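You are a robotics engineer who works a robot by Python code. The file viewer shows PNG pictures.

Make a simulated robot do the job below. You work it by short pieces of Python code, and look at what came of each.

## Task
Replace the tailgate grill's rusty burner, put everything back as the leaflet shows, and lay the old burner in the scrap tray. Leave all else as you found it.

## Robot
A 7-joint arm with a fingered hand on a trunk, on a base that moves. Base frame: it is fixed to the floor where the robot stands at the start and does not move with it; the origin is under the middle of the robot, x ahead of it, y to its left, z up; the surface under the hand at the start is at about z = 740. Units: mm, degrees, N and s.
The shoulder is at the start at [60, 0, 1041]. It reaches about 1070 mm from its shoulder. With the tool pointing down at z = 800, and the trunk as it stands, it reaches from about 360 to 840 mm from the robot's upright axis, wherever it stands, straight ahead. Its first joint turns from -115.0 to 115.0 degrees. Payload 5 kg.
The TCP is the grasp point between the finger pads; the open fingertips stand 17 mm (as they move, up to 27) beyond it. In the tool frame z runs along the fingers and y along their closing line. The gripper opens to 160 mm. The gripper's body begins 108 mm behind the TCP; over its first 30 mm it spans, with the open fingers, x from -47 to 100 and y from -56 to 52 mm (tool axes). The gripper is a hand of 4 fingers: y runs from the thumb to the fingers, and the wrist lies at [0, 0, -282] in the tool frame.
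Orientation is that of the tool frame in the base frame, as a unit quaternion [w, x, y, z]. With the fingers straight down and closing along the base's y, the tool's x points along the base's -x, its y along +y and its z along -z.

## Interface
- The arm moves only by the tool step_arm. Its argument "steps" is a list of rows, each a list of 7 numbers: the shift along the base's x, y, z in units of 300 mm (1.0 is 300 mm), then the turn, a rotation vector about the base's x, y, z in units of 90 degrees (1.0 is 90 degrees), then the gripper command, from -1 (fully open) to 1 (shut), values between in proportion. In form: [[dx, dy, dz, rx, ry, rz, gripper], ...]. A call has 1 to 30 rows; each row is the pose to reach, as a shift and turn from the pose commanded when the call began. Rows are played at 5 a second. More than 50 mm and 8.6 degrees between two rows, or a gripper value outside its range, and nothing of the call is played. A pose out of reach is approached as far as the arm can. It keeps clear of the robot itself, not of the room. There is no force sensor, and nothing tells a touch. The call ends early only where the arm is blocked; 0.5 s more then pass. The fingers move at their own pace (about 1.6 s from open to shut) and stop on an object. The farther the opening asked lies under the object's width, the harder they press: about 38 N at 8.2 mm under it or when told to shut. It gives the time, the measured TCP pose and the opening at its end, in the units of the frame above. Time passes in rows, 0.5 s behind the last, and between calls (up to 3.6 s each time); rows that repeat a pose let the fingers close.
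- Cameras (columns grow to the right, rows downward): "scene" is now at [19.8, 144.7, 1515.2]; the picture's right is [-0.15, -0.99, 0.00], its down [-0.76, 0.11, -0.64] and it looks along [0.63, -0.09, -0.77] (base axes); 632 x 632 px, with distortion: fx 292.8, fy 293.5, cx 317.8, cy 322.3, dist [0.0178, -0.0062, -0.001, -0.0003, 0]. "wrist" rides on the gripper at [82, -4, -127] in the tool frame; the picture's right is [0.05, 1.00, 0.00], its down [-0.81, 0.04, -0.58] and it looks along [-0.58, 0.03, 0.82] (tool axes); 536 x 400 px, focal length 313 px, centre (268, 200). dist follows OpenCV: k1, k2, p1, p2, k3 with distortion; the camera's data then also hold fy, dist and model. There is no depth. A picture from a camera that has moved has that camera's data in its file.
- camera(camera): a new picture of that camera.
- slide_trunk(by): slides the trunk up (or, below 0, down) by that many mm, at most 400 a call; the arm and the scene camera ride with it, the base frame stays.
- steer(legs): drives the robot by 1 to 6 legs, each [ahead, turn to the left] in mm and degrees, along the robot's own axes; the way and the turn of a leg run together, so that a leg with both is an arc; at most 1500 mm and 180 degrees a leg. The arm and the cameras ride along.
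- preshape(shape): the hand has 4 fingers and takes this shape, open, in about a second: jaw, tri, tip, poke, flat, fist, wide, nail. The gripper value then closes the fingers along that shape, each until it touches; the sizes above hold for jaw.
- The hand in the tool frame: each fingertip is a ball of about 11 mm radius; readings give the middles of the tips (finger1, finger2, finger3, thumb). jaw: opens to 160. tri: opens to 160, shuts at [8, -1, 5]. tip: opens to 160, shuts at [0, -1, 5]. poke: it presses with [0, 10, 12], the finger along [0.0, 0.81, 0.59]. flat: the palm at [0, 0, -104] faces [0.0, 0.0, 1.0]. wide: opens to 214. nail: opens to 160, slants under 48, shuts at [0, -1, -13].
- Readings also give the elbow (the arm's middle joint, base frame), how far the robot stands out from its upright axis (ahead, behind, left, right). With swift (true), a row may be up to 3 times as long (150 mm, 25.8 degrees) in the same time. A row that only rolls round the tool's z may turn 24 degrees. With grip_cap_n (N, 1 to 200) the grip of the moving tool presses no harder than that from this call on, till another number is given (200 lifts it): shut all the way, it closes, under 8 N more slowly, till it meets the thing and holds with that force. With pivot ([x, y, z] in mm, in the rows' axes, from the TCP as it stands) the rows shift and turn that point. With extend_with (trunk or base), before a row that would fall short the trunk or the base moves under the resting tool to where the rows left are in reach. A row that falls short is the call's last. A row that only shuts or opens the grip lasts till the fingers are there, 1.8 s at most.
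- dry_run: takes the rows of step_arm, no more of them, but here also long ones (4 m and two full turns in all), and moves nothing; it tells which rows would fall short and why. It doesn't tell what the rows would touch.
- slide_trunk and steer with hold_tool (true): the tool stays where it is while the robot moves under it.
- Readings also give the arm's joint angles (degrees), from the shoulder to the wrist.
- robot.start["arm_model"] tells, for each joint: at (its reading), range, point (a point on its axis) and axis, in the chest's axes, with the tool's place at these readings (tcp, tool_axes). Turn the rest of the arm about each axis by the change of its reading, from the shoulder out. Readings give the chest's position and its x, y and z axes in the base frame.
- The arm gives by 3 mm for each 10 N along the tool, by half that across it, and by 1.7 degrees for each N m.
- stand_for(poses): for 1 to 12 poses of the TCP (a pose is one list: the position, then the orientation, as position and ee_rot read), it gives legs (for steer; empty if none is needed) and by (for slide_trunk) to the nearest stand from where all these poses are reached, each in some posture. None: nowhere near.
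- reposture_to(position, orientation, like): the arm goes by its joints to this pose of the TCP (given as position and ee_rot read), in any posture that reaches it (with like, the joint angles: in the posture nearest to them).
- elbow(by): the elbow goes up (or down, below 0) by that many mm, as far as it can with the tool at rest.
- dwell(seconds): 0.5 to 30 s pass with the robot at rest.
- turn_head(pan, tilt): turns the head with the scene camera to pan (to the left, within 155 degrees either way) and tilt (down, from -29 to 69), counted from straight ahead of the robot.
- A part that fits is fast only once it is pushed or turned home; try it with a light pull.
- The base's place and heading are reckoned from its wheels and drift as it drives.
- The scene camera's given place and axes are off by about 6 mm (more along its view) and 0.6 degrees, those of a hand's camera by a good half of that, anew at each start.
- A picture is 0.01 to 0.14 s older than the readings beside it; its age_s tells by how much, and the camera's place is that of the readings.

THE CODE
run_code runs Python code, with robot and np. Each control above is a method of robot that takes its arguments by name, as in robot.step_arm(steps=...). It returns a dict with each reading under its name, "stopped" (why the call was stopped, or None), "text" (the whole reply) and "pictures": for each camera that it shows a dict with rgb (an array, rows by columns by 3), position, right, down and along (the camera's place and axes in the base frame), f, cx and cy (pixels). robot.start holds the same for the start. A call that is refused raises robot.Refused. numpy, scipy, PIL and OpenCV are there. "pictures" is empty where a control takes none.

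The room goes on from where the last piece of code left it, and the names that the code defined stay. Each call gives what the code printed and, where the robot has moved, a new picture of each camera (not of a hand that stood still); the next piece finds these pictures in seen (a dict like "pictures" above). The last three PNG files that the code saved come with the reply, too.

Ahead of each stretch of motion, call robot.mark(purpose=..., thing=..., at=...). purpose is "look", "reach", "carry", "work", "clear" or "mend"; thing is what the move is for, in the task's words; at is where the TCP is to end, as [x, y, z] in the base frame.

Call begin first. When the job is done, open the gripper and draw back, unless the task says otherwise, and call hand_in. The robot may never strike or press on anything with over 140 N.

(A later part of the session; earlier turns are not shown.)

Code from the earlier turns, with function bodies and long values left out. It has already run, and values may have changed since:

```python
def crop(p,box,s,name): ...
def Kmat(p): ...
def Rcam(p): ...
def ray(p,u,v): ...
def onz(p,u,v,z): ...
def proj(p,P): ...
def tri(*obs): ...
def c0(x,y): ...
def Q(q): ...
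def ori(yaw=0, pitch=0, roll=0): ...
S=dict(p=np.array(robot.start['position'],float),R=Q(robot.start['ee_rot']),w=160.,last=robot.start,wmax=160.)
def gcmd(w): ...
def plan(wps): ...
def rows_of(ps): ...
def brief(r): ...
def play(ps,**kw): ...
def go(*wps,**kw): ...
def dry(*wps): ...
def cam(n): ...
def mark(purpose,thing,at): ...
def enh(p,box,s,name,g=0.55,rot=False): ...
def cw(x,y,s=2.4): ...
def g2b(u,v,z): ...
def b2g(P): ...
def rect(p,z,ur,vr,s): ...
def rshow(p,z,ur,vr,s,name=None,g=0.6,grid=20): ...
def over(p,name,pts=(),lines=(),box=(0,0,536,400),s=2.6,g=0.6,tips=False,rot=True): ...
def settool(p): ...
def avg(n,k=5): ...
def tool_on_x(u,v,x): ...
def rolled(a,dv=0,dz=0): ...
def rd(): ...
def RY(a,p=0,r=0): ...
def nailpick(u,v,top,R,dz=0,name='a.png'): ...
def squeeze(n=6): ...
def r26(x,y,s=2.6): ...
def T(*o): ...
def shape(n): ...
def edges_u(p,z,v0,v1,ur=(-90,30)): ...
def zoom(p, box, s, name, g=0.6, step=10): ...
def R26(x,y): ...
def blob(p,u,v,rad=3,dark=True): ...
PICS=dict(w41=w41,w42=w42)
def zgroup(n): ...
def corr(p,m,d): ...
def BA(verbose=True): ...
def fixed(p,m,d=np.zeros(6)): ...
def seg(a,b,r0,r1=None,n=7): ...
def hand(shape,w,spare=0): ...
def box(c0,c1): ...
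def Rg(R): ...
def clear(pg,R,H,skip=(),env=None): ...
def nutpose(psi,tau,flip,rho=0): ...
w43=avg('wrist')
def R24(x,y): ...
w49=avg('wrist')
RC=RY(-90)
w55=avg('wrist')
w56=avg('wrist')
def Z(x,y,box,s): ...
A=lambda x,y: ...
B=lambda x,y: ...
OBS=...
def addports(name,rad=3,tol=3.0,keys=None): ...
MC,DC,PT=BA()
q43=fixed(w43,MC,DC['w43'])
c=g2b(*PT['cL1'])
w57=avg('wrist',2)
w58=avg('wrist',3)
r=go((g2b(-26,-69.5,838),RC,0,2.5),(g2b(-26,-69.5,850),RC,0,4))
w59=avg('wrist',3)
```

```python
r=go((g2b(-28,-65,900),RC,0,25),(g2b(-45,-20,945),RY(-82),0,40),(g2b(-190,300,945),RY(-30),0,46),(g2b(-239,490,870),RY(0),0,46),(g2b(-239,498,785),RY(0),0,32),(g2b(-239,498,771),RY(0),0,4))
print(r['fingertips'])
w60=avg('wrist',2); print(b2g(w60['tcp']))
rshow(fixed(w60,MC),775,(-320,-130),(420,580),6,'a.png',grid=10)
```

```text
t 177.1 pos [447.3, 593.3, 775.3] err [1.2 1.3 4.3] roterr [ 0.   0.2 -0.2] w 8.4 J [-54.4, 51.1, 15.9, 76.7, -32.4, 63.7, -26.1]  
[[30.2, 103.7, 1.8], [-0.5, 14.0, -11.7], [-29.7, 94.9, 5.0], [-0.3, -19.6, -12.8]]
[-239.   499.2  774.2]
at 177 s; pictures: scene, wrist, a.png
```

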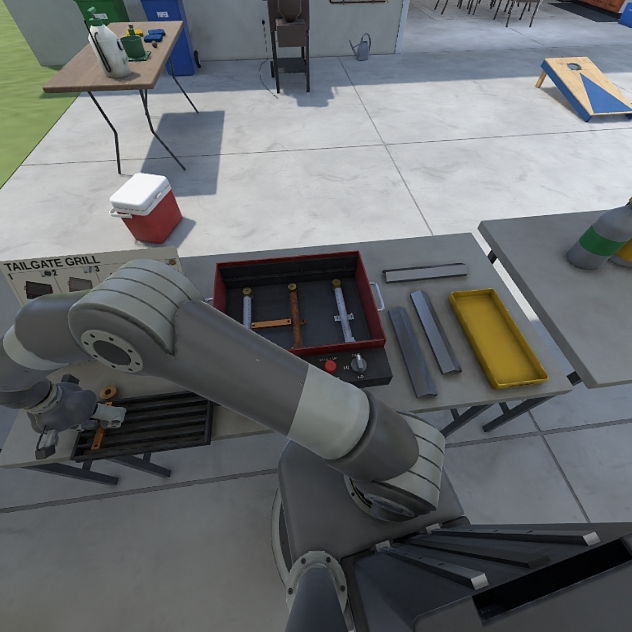

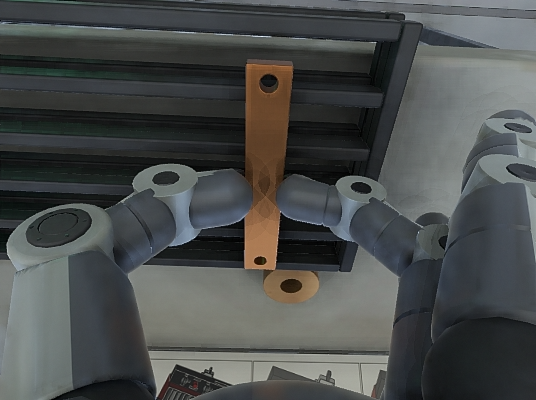

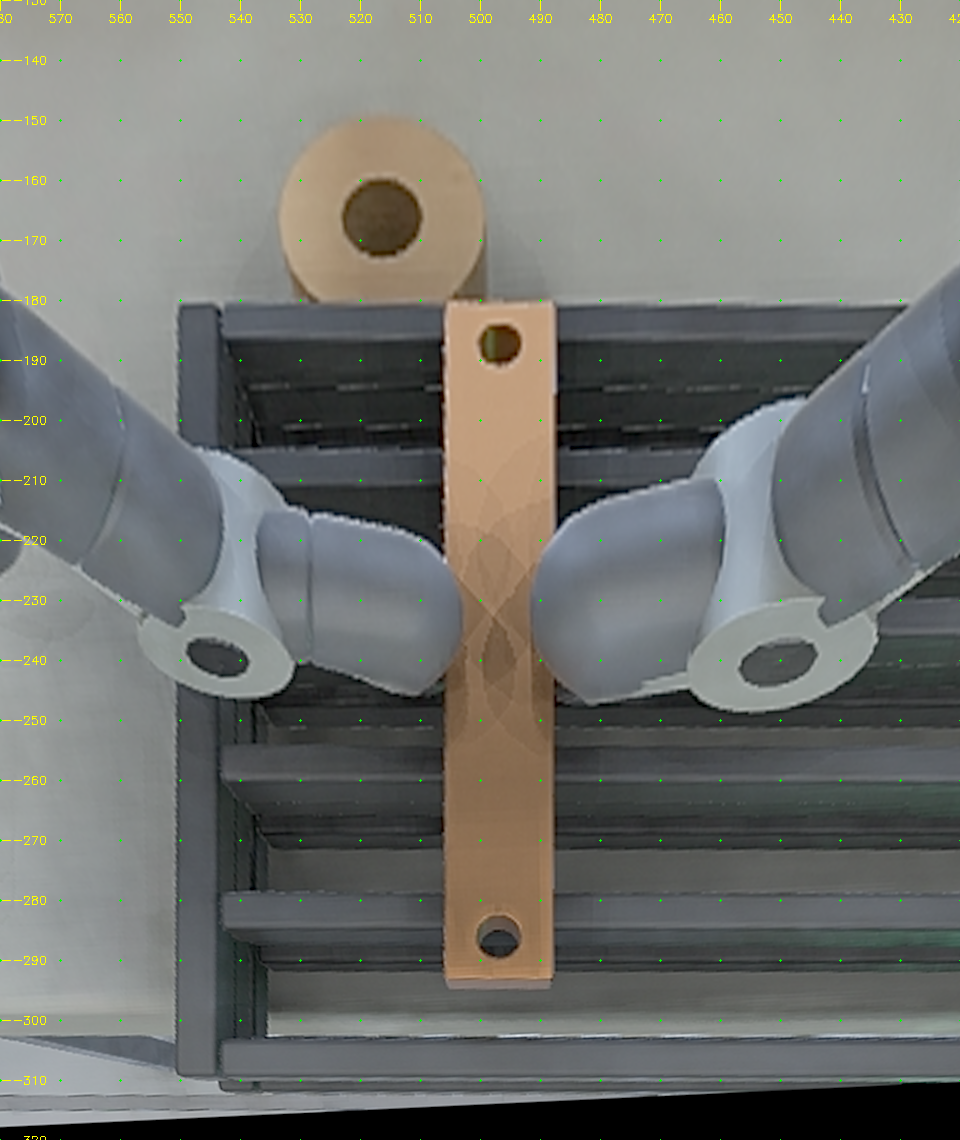

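```python
mark('clear','right crossover',g2b(-239,498,800))
r=go((g2b(-239,498,774),RY(0),28),(None,None,28),(None,None,28),(g2b(-239,498,795),RY(0),30,11))
w61=avg('wrist',2)
mark('reach','left crossover',g2b(-26,69,828))
r=go((g2b(-235,480,870),RY(-3),32,42),(g2b(-180,290,945),RY(-35),32,46),(g2b(-45,85,940),RY(-86),32,46),(g2b(-26,68,900),RC,32,30),(g2b(-26,68,843),RC,30,24))
print(r['fingertips'])
w62=avg('wrist'); print(b2g(w62['tcp']))
rshow(fixed(w61,MC),778,(-320,-130),(420,580),4,'a.png',grid=10)
rshow(fixed(w62,MC),831.9,(-90,40),(-20,160),7,'b.png',grid=10)
```

```text
t 178.6 pos [446.8, 594.0, 794.4] err [ 0.7  2.  -0.6] roterr [-0.1  0.4 -0.2] w 28.6 J [-54.3, 49.5, 16.1, 76.5, -32.5, 66.0, -27.2]  
t 182.9 pos [600.8, 140.9, 843.5] err [-0.4  3.1  0.5] roterr [0.  0.  0.3] w 30.3 J [-22.2, 20.2, -5.2, 117.8, -10.1, 49.1, 9.6]  
[[28.9, 124.0, -14.6], [0.5, 26.2, -11.2], [-30.2, 125.2, -16.0], [0.3, -28.5, -13.8]]
[-26.3  69.  843.5]
at 183 s; pictures: scene, wrist, a.png, b.png
```

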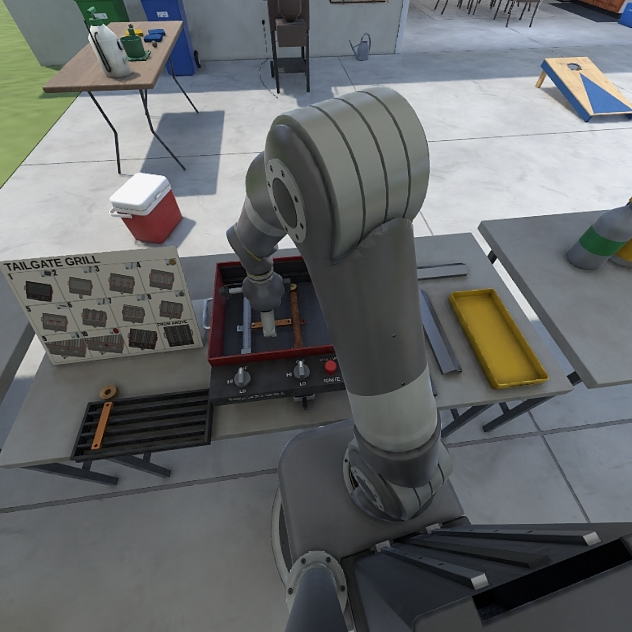

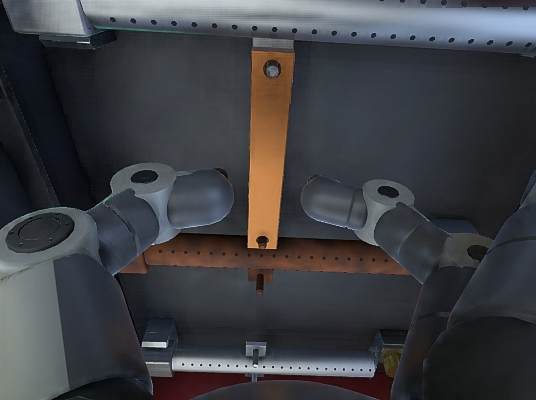

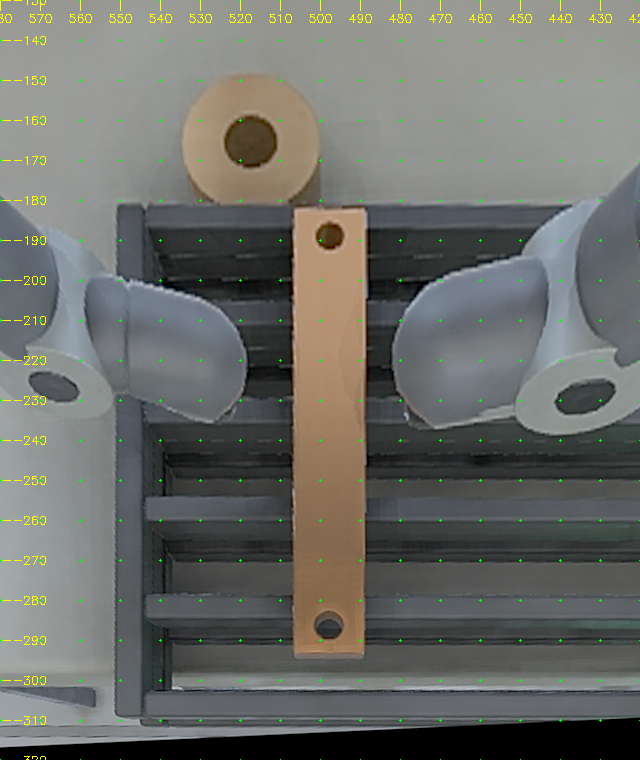

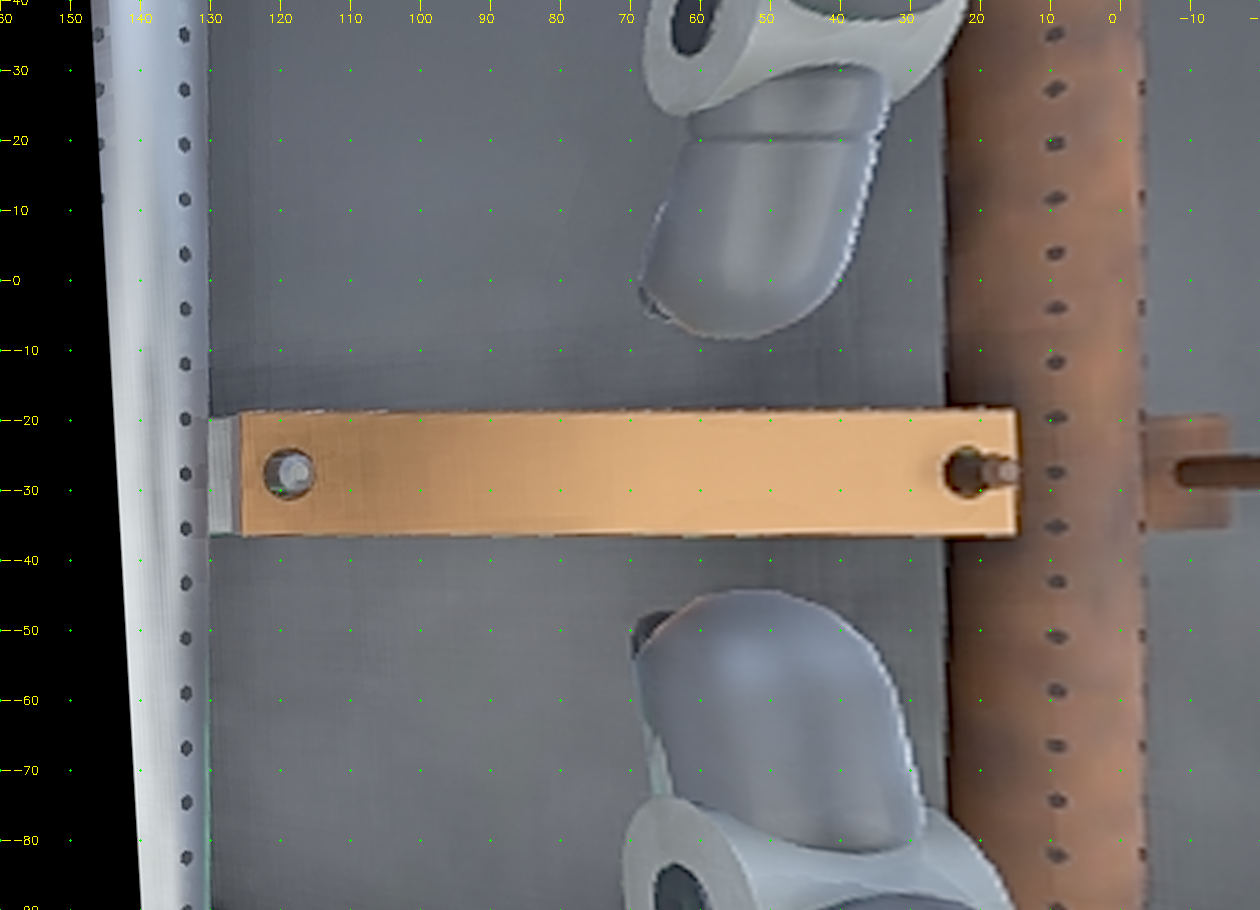

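```python
r=go((g2b(-25.7,68.5,828.3),RC,28,5),(None,None,28))
w63=avg('wrist',2); print(b2g(w63['tcp']))
r=go(*[(None,None,0)]*4,grip_cap_n=10); print(r['fingertips'])
w64=avg('wrist',3); print(b2g(w64['tcp']))
mark('carry','left crossover',g2b(-239,340,775))
r=go((g2b(-25.7,68.5,838),RC,0,2.5),(g2b(-25.7,68.5,850),RC,0,4))
print(r['fingertips'])
w65=avg('wrist',3); print(b2g(w65['tcp']))
zoom(w64,(170,0,370,280),4,'a.png'); zoom(w65,(170,0,370,280),4,'b.png')
```

```text
t 184.0 pos [603.6, 139.8, 827.1] err [ 2.   1.5 -1.2] roterr [0.  0.  0.3] w 27.9 J [-23.5, 22.0, -6.8, 118.2, -8.1, 46.6, 9.1]  
[-25.9  68.4 826.9]
t 186.1 pos [603.1, 140.6, 829.7] err [1.5 2.3 1.4] roterr [0.1 0.1 0.3] w 8.3 J [-23.5, 21.9, -6.8, 118.2, -8.2, 46.7, 9.1]  
[[29.8, 104.7, 1.2], [0.2, 13.9, -10.7], [-29.7, 107.7, -2.1], [-0.1, -18.7, -13.2]]
[-24.7  69.2 829.9]
t 188.0 pos [602.3, 140.6, 849.3] err [ 0.7  2.3 -0.7] roterr [ 0.1 -0.1  0.3] w 7.6 J [-23.8, 19.7, -7.0, 117.5, -9.6, 50.0, 8.7]  
[[30.2, 95.2, 5.1], [0.2, 13.9, -10.7], [-29.8, 96.9, 4.9], [-0.2, -20.5, -12.7]]
[-24.3  69.  849.8]
at 188 s; pictures: scene, wrist, a.png, b.png
```

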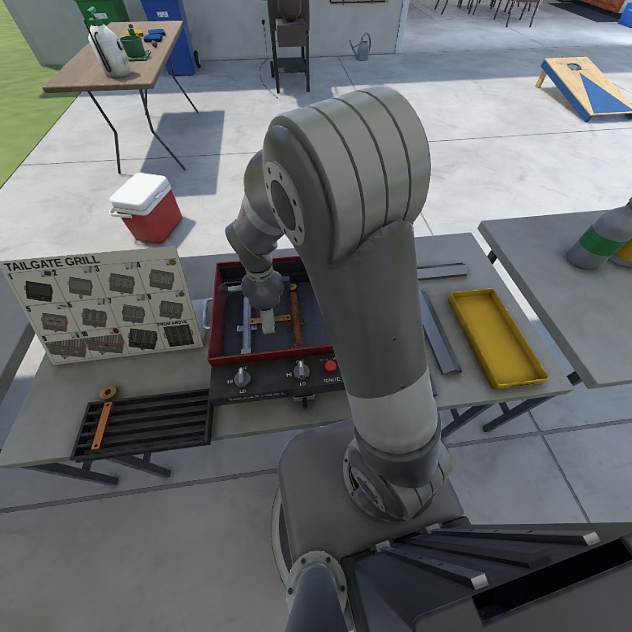

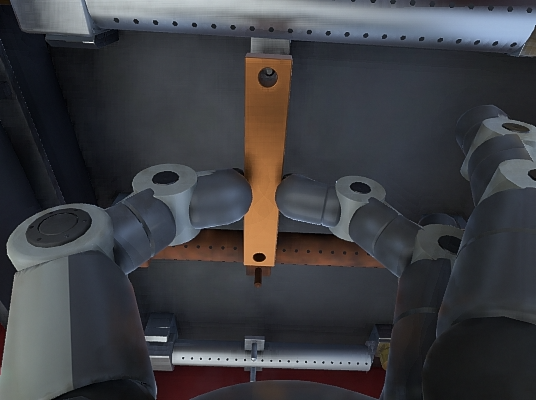

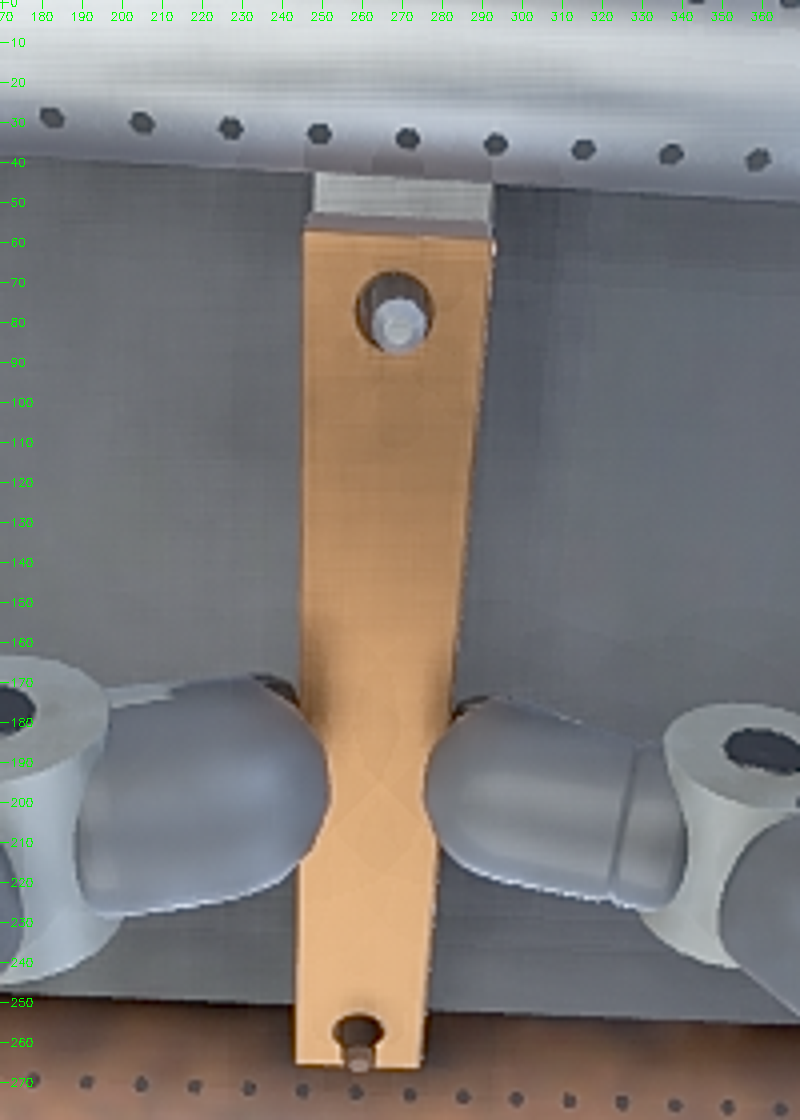

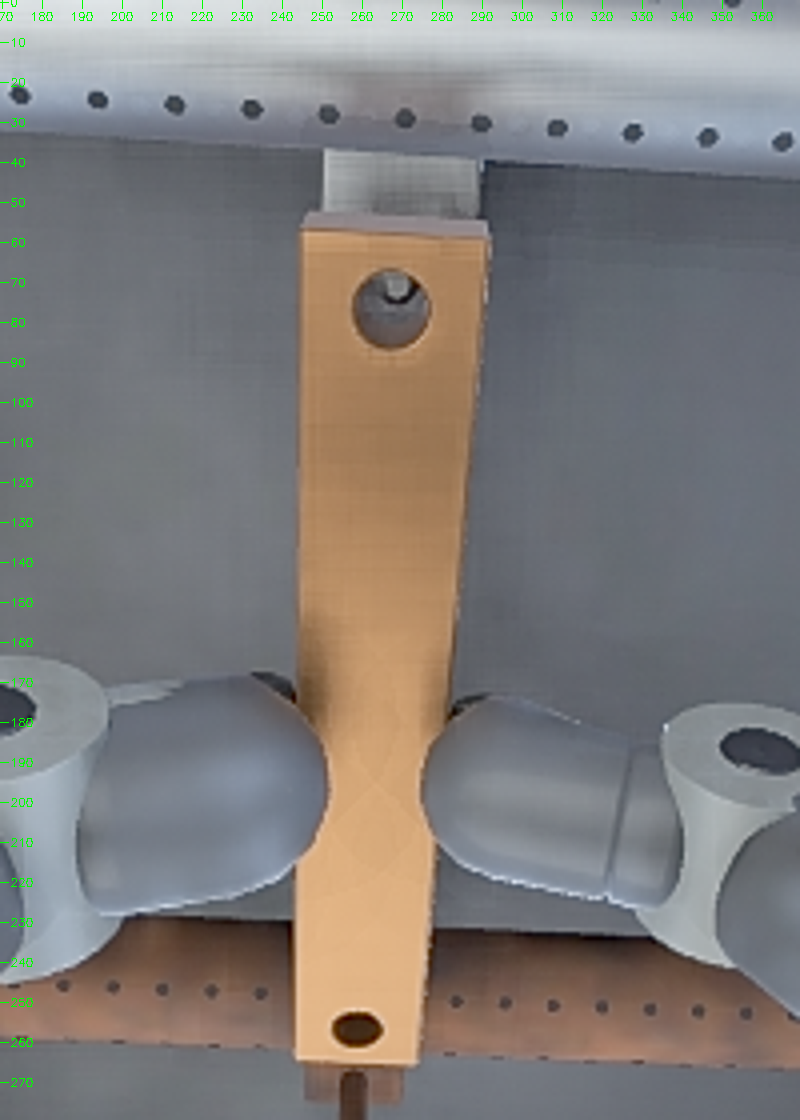

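```python
RS=RY(0,0,10)
r=go((g2b(-28,72,900),RC,0,25),(g2b(-50,110,945),RY(-78),0,40),(g2b(-200,300,940),RY(-25,0,5),0,46),(g2b(-239,340,870),RS,0,40),(g2b(-239,340,787),RS,0,32),(g2b(-239,340,774),RS,0,4))
print(r['fingertips'])
w66=avg('wrist',2); print(b2g(w66['tcp']))
mark('clear','left crossover',g2b(-239,340,800))
r=go((g2b(-239,340,776),RS,28),(None,None,28),(None,None,28),(g2b(-239,340,797),RS,30,11))
w67=avg('wrist',2)
zoom(w66,(170,0,370,280),4,'a.png'); rshow(fixed(w67,MC),778,(-320,-130),(260,420),5,'b.png',grid=10)
```

```text
t 193.1 pos [426.3, 437.7, 775.1] err [0.8 2.4 1.1] roterr [-0.2  0.2 -0.2] w 7.4 J [-42.5, 29.9, 16.2, 118.0, -16.0, 28.5, -26.0]  
[[30.2, 95.2, 5.1], [-1.0, 14.1, -10.2], [-29.8, 96.9, 4.9], [0.6, -19.6, -13.8]]
[-237.2  341.4  775. ]
t 194.6 pos [425.3, 437.0, 797.2] err [-0.2  1.7  0.2] roterr [-0.2  0.2 -0.2] w 28.5 J [-42.7, 27.2, 15.9, 117.9, -14.2, 31.5, -28.7]
at 195 s; pictures: scene, wrist, a.png, b.png
```

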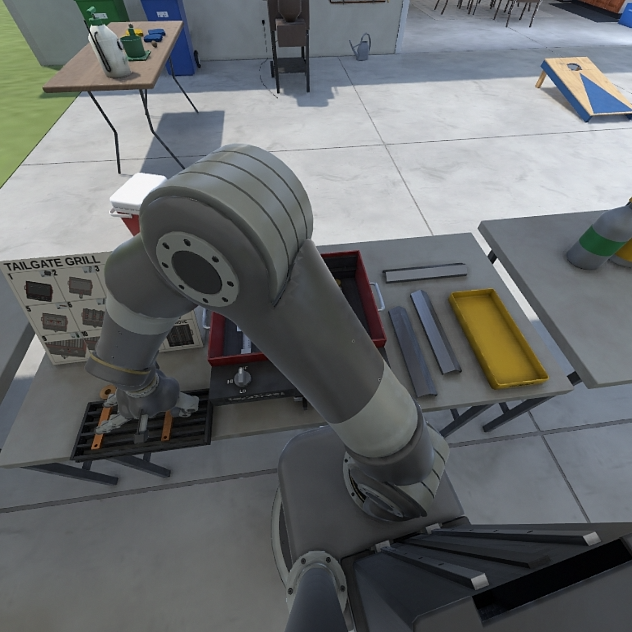

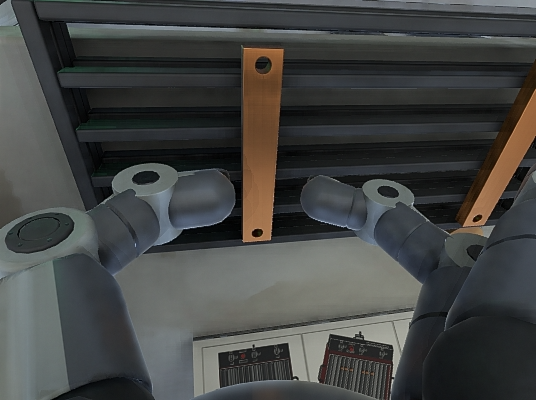

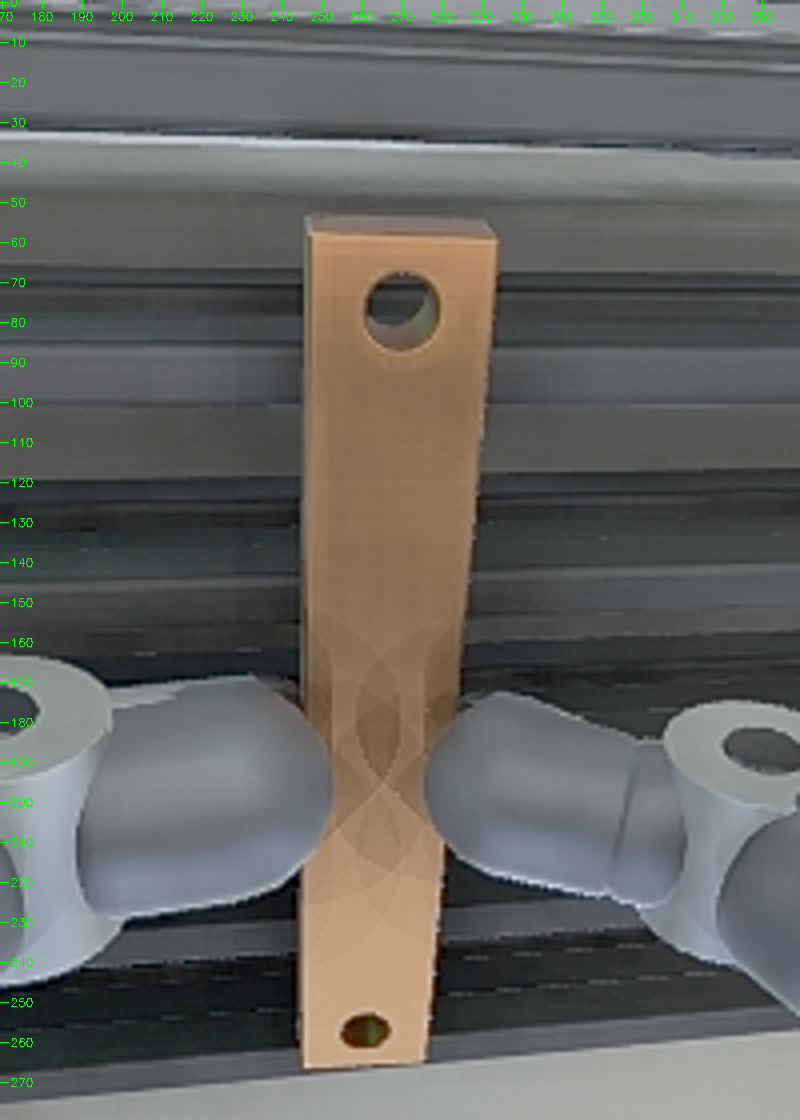

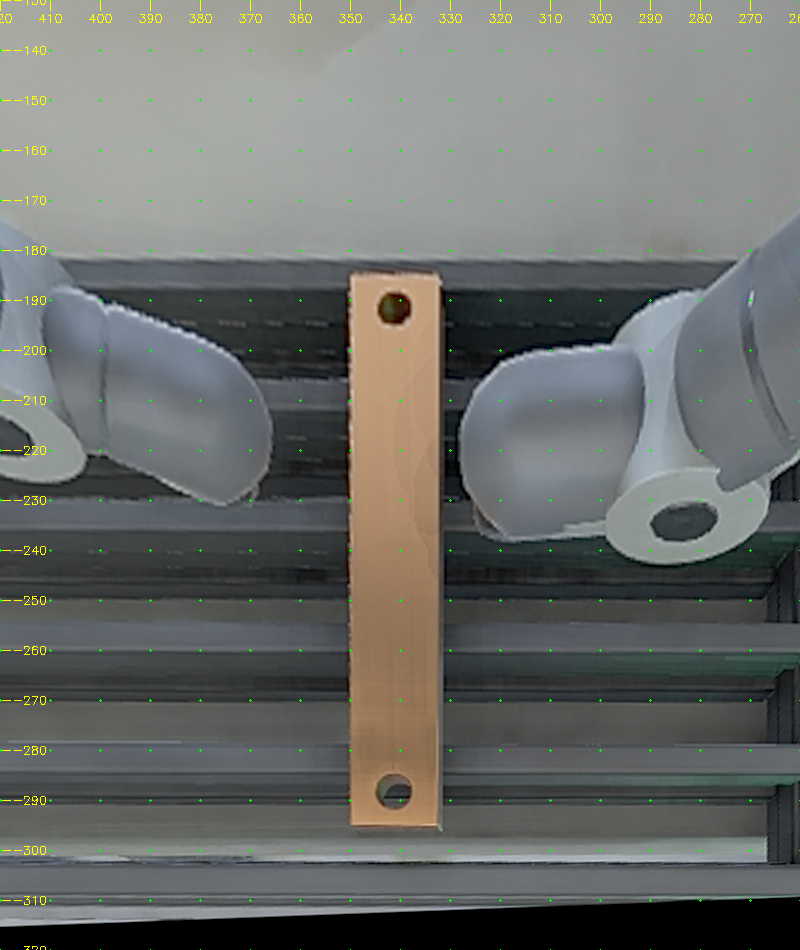

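```python
NUT=np.array([110.5,-0.6,819.0])
for tau,rho in ((22,4),(25,3),(28,2),(25,6)):
    print(tau,rho,[(psi,)+min(clear(*nutpose(psi,tau,0,rho),hand('tip',w,sp),skip=[('f2','post0'),('th','post0')]) for w,sp in ((27,1),(27,0.5),(38,0))) for psi in (10,14,30,34)])
def NP(psi,tau=25,rho=3,back=0,up=0):
    p,R=nutpose(psi,tau,0,rho); p=p-Rg(R).apply([0,0,back])+[0,0,up]; return g2b(*p),R
print([clear(b2g(NP(16,back=b,up=u)[0]),NP(16)[1],hand('tip',42,0)) for b,u in ((0,10),(10,20),(30,40),(50,60))])
mark('reach','thumb nut',NP(15)[0])
r=go((g2b(-225,325,880),RY(0,0,5),60,42))
shape('tip')
r=go((g2b(-150,220,960),RY(5,8),100,46),(g2b(20,10,945),RY(14,22,3),50,46),(*NP(16,back=45,up=25),44,30))
w68=avg('wrist'); print(b2g(w68['tcp']))
r=go((*NP(16,back=12,up=12),42,14))
print(r['fingertips'])
w69=avg('wrist'); print(b2g(w69['tcp']))
over(w68,'a.png',s=2.4,g=0.55,pts=[g2b(*PT['nut'])]); over(w69,'b.png',box=(140,60,400,260),s=5,g=0.55,pts=[g2b(*PT['nut'])])
```

```text
22 4 [(10, 1.1, 'f1', 'tube139'), (14, 5.5, 'f1', 'tube139'), (30, 2.8, 'th', 'tl_b'), (34, -0.3, 'th', 'tl_b')]
25 3 [(10, 0.7, 'f1', 'tube139'), (14, 5.0, 'f1', 'tube139'), (30, 4.2, 'th', 'tl_b'), (34, 1.1, 'th', 'tl_b')]
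28 2 [(10, 0.2, 'f1', 'tube139'), (14, 4.5, 'f1', 'tube139'), (30, 5.4, 'th', 'tl_b'), (34, 2.5, 'th', 'tl_b')]
25 6 [(10, 2.4, 'f1', 'tube139'), (14, 6.9, 'f1', 'tube139'), (30, 2.5, 'th', 'tl_b'), (34, -0.9, 'th', 'tl_b')]
[(7.5, 'f1', 'tube139'), (14.4, 'th', 'tl_b'), (27.8, 'th', 'gl_b'), (42.2, 'th', 'gl_b')]
t 195.8 pos [438.5, 421.1, 879.4] err [ 1.1  2.5 -0.6] roterr [-0.   0.2 -0.1] w 57.2 J [-40.9, 19.8, 16.7, 112.9, -18.3, 51.1, -36.0]  
t 196.7 pos [438.4, 421.3, 879.3] err [ 1.   2.7 -0.7] roterr [-0.   0.2 -0.1] w 159.0 J [-41.0, 19.8, 16.7, 112.8, -18.4, 51.2, -36.0]  
t 200.0 pos [705.4, 50.9, 890.1] err [-1.5  3.6  0.8] roterr [-0.   0.4 -0.2] w 41.9 J [-3.6, 14.5, -1.0, 122.4, 11.0, 22.6, -116.6]  
[ 88.6  -4.6 890. ]
t 201.3 pos [718.5, 52.2, 848.9] err [-1.9  1.2  2.5] roterr [-0.   0.4 -0.2] w 41.1 J [-2.7, 20.7, 0.1, 121.5, 17.0, 16.6, -119.7]  
[[30.7, 124.9, -14.5], [1.0, 31.8, 7.4], [-30.2, 124.6, -14.9], [0.3, -34.1, 4.5]]
[102.1  -1.3 847.2]
at 201 s; pictures: scene, wrist, a.png, b.png
```

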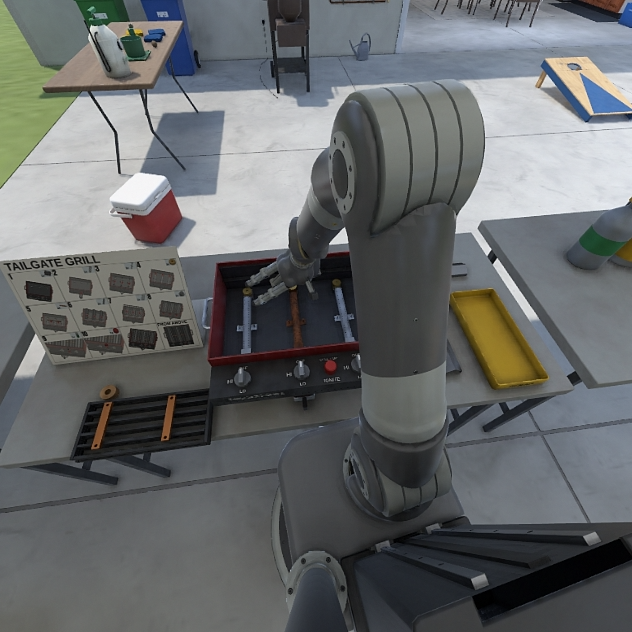

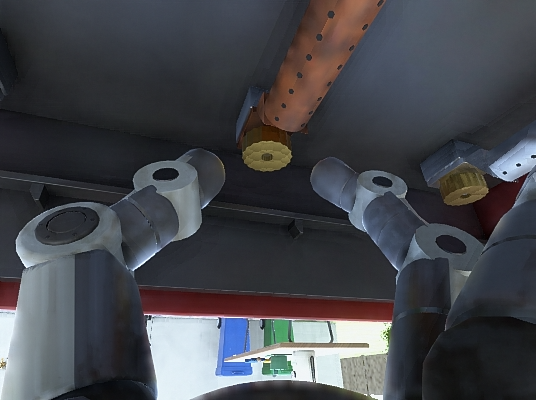

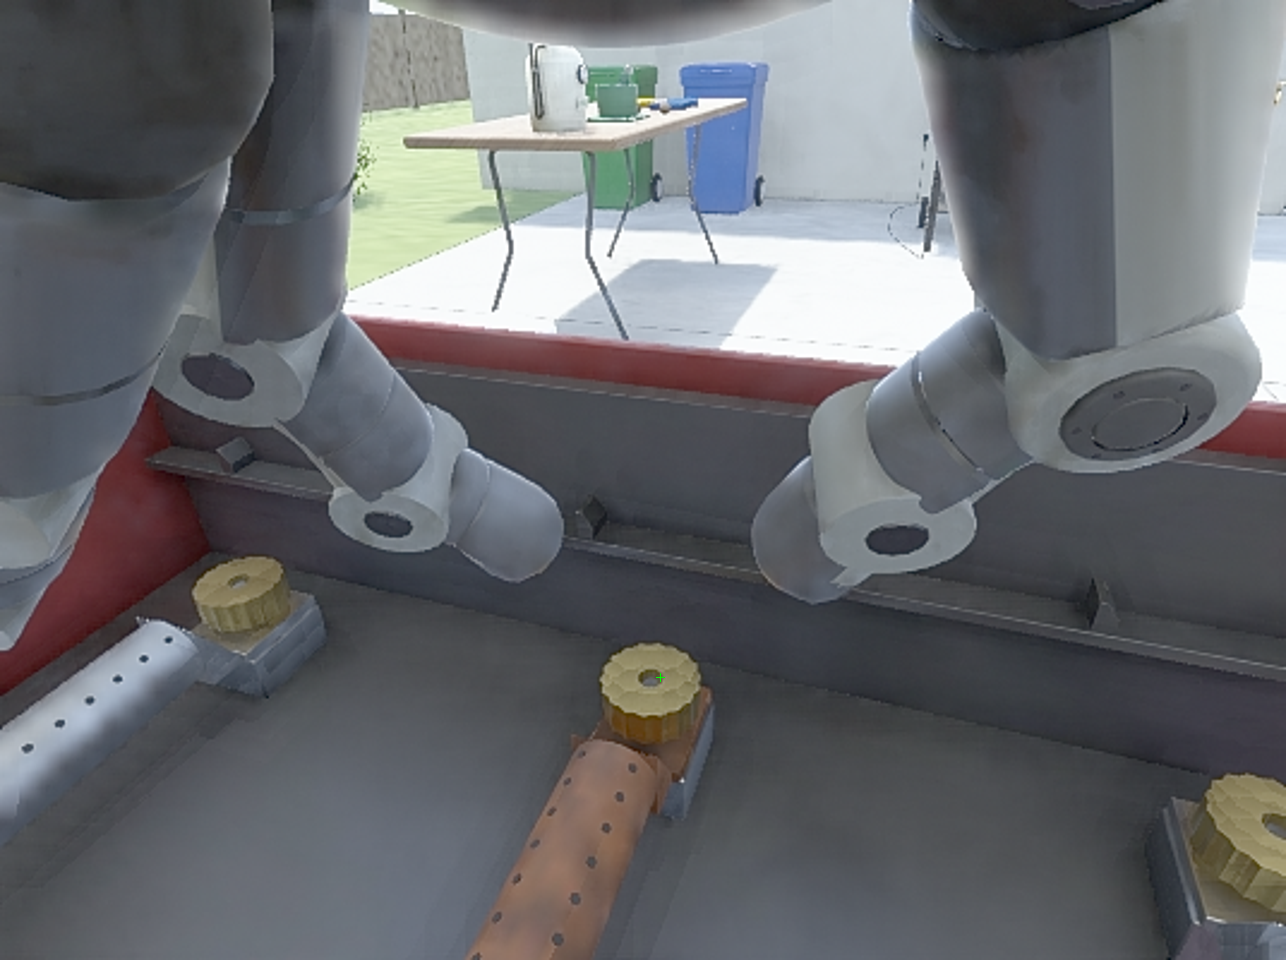

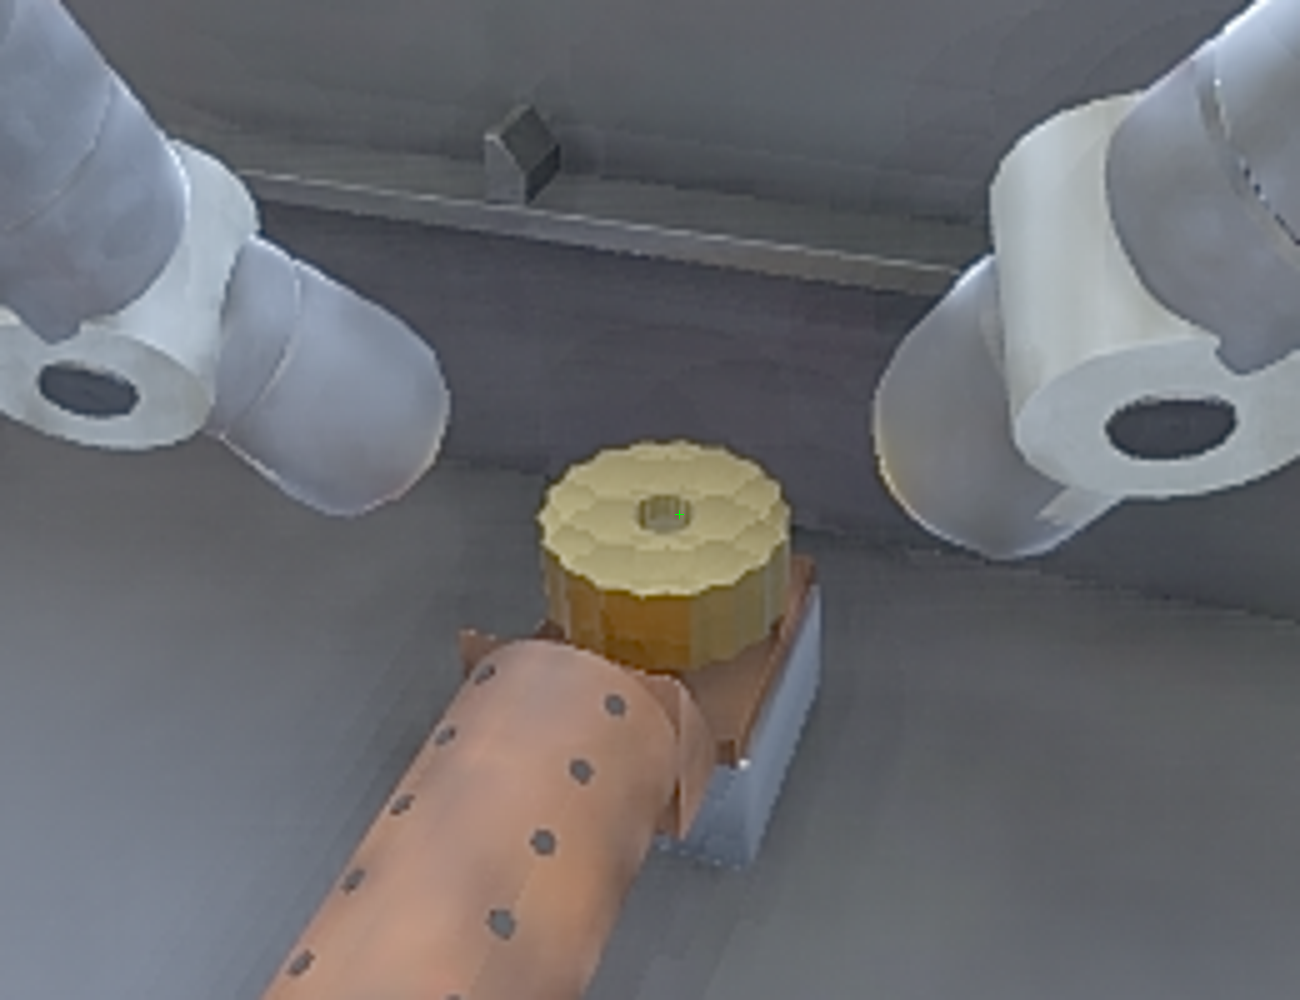

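```python
PICS['w68']=w68; PICS['w69']=w69
def RZ(x,y,box,s): return (box[2]-(x+0.5)/s-0.5,box[3]-(y+0.5)/s-0.5)
bx=(140,60,400,260)
OBS+=[('w68','nut',*R24(650.5,678.5),0.4),('w69','nut',*RZ(664.5,514,bx,5),0.4)]
addports('w68',3,5); addports('w69',4,6)
MC,DC,PT=BA()
q69=fixed(w69,MC,DC['w69']); N=PT['nut']
th=np.linspace(0,2*np.pi,60)
def circ(c,r,dz=0): return g2b(c[0]+r*np.cos(th),c[1]+r*np.sin(th),c[2]+dz)
over(q69,'a.png',box=(220,100,320,190),s=12,g=0.55,lines=[circ(N,13.5),circ(N,13.5,-10),circ(N,3)])
print('true tcp (camera)',b2g(w69['tcp']+DC['w69'][:3]),'cmd',b2g(S['p']))
```

```text
w68 11
w69 13
mount [np.float64(-1.68), np.float64(0.79), np.float64(-1.25), np.float64(0.32), np.float64(-0.07), np.float64(-0.15)] sd [np.float64(0.84), np.float64(0.61), np.float64(1.6), np.float64(0.17), np.float64(0.17), np.float64(0.2)] cost 113.6 176
w41 [np.float64(-0.36), np.float64(0.49), np.float64(0.25), np.float64(0.03), np.float64(0.01), np.float64(0.17)]
w42 [np.float64(0.05), np.float64(-0.17), np.float64(0.05), np.float64(0.02), np.float64(0.03), np.float64(-0.04)]
w43 [np.float64(0.12), np.float64(0.46), np.float64(0.0), np.float64(0.02), np.float64(0.01), np.float64(-0.03)]
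w55 [np.float64(0.69), np.float64(-0.8), np.float64(-0.22), np.float64(-0.0), np.float64(-0.03), np.float64(-0.01)]
w56 [np.float64(-0.64), np.float64(-0.02), np.float64(0.8), np.float64(-0.02), np.float64(-0.02), np.float64(-0.08)]
w68 [np.float64(-0.05), np.float64(-0.37), np.float64(-0.38), np.float64(-0.01), np.float64(0.03), np.float64(-0.02)]
w69 [np.float64(0.19), np.float64(0.35), np.float64(-0.43), np.float64(-0.08), np.float64(-0.04), np.float64(0.02)]
cL1 [-18.6  13.2 834.4] 0.5 2.4
cL2 [-35.9  12.9 834.4] 0.5 2.4
cR1 [-18.4 -14.5 834.4] 0.4 2.4
cR2 [-35.7 -14.8 834.4] 0.4 2.4
cR3 [ -35.2 -124.3  834.4] 0.5 2.4
cR4 [ -17.7 -124.3  834.4] 0.5 2.4
holeL [-27.3  20.1 834.4] 0.5 2.4
holeR [-27.1 -21.5 834.4] 0.4 2.4
holeRo [ -26.6 -117.6  834.4] 0.5 2.4
nut [106.4  -0.1 828. ] 1.1 2.4
pinR [-27.  -21.3 839.7] 0.4 2.5
pinRo [ -26.5 -116.7  841.1] 0.5 3.4
portL10 [ -3.5   5.7 833. ] 0.4 2.4
portL18 [-66.4   5.3 833. ] 0.5 2.4
portR0 [ 74.9  -6.6 833. ] 0.8 2.4
portR10 [ -3.7  -7.4 833. ] 0.4 2.4
portR18 [-66.3  -7.2 833. ] 0.5 2.4
true tcp (camera) [102.3  -0.9 846.8] cmd [103.6  -2.5 846.4]
at 201 s; pictures: a.png
```

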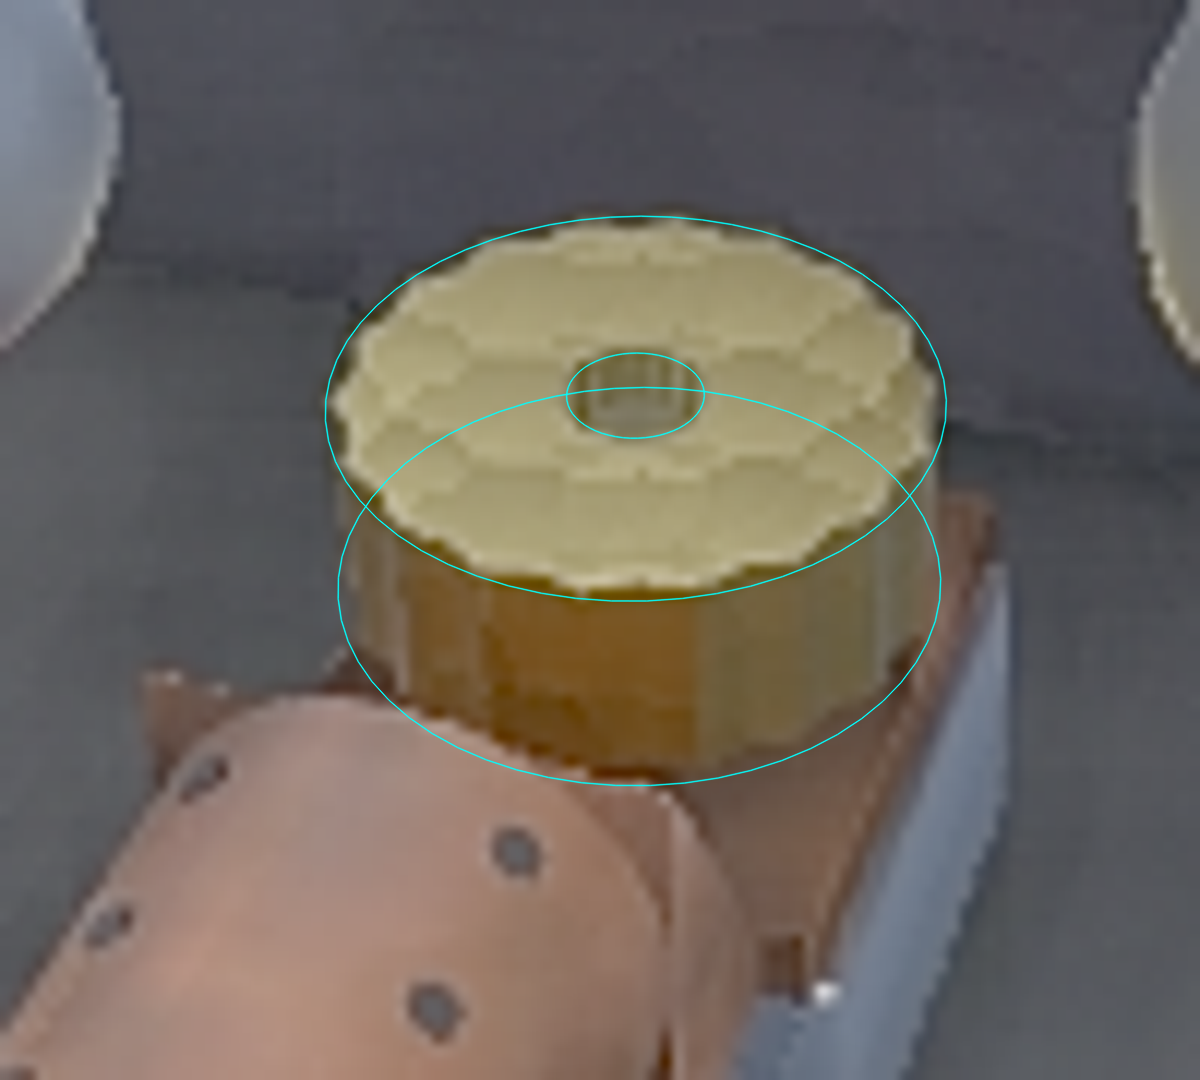

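```python
NUT=np.array([107.3,-0.2,823.0]); OFF=np.array([-1.2,1.5,0.3])
print([(psi,)+min(clear(*nutpose(psi,25,0,3),hand('tip',w,sp),skip=[('f2','post0'),('th','post0')]) for w,sp in ((26,1),(26,0.5),(38,0))) for psi in (4,7,10,34,37,40)])
def NP(psi,tau=25,rho=3,back=0,up=0):
    p,R=nutpose(psi,tau,0,rho); p=p-Rg(R).apply([0,0,back])+[0,0,up]-OFF; return g2b(*p),R
r=go((*NP(13,up=6),38,8),(*NP(13),38,4))
w70=avg('wrist',3); print(b2g(w70['tcp']),b2g(S['p'])+OFF)
r=go(*[(None,None,0)]*7,grip_cap_n=200); print(r['fingertips'])
w71=avg('wrist',3)
over(w70,'a.png',box=(170,90,370,240),s=6,g=0.55); over(w71,'b.png',box=(170,90,370,240),s=6,g=0.55)
```

```text
[(4, -5.1, 'f1', 'tube139'), (7, -2.6, 'f1', 'tube139'), (10, 0.3, 'f1', 'tube139'), (34, 4.1, 'f2', 'tube0'), (37, 2.3, 'th', 'tl_b'), (40, 0.2, 'th', 'tl_b')]
t 202.4 pos [722.8, 52.6, 827.6] err [-0.5  0.9  0.3] roterr [-0.1 -0.   0. ] w 38.6 J [-4.5, 23.1, -0.9, 121.9, 18.2, 12.7, -115.8]  
[104.7  -0.8 827. ] [105.1   0.  827.6]
t 205.0 pos [723.8, 52.9, 827.0] err [ 0.5  1.2 -0.3] roterr [-0.1  0.1 -0.1] w 20.9 J [-4.2, 23.2, -0.6, 121.8, 18.3, 12.6, -116.0]  
[[30.2, 93.8, 4.1], [0.1, 18.6, 5.4], [-30.0, 93.7, 4.3], [-0.3, -20.8, 3.2]]
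at 205 s; pictures: scene, wrist, a.png, b.png
```

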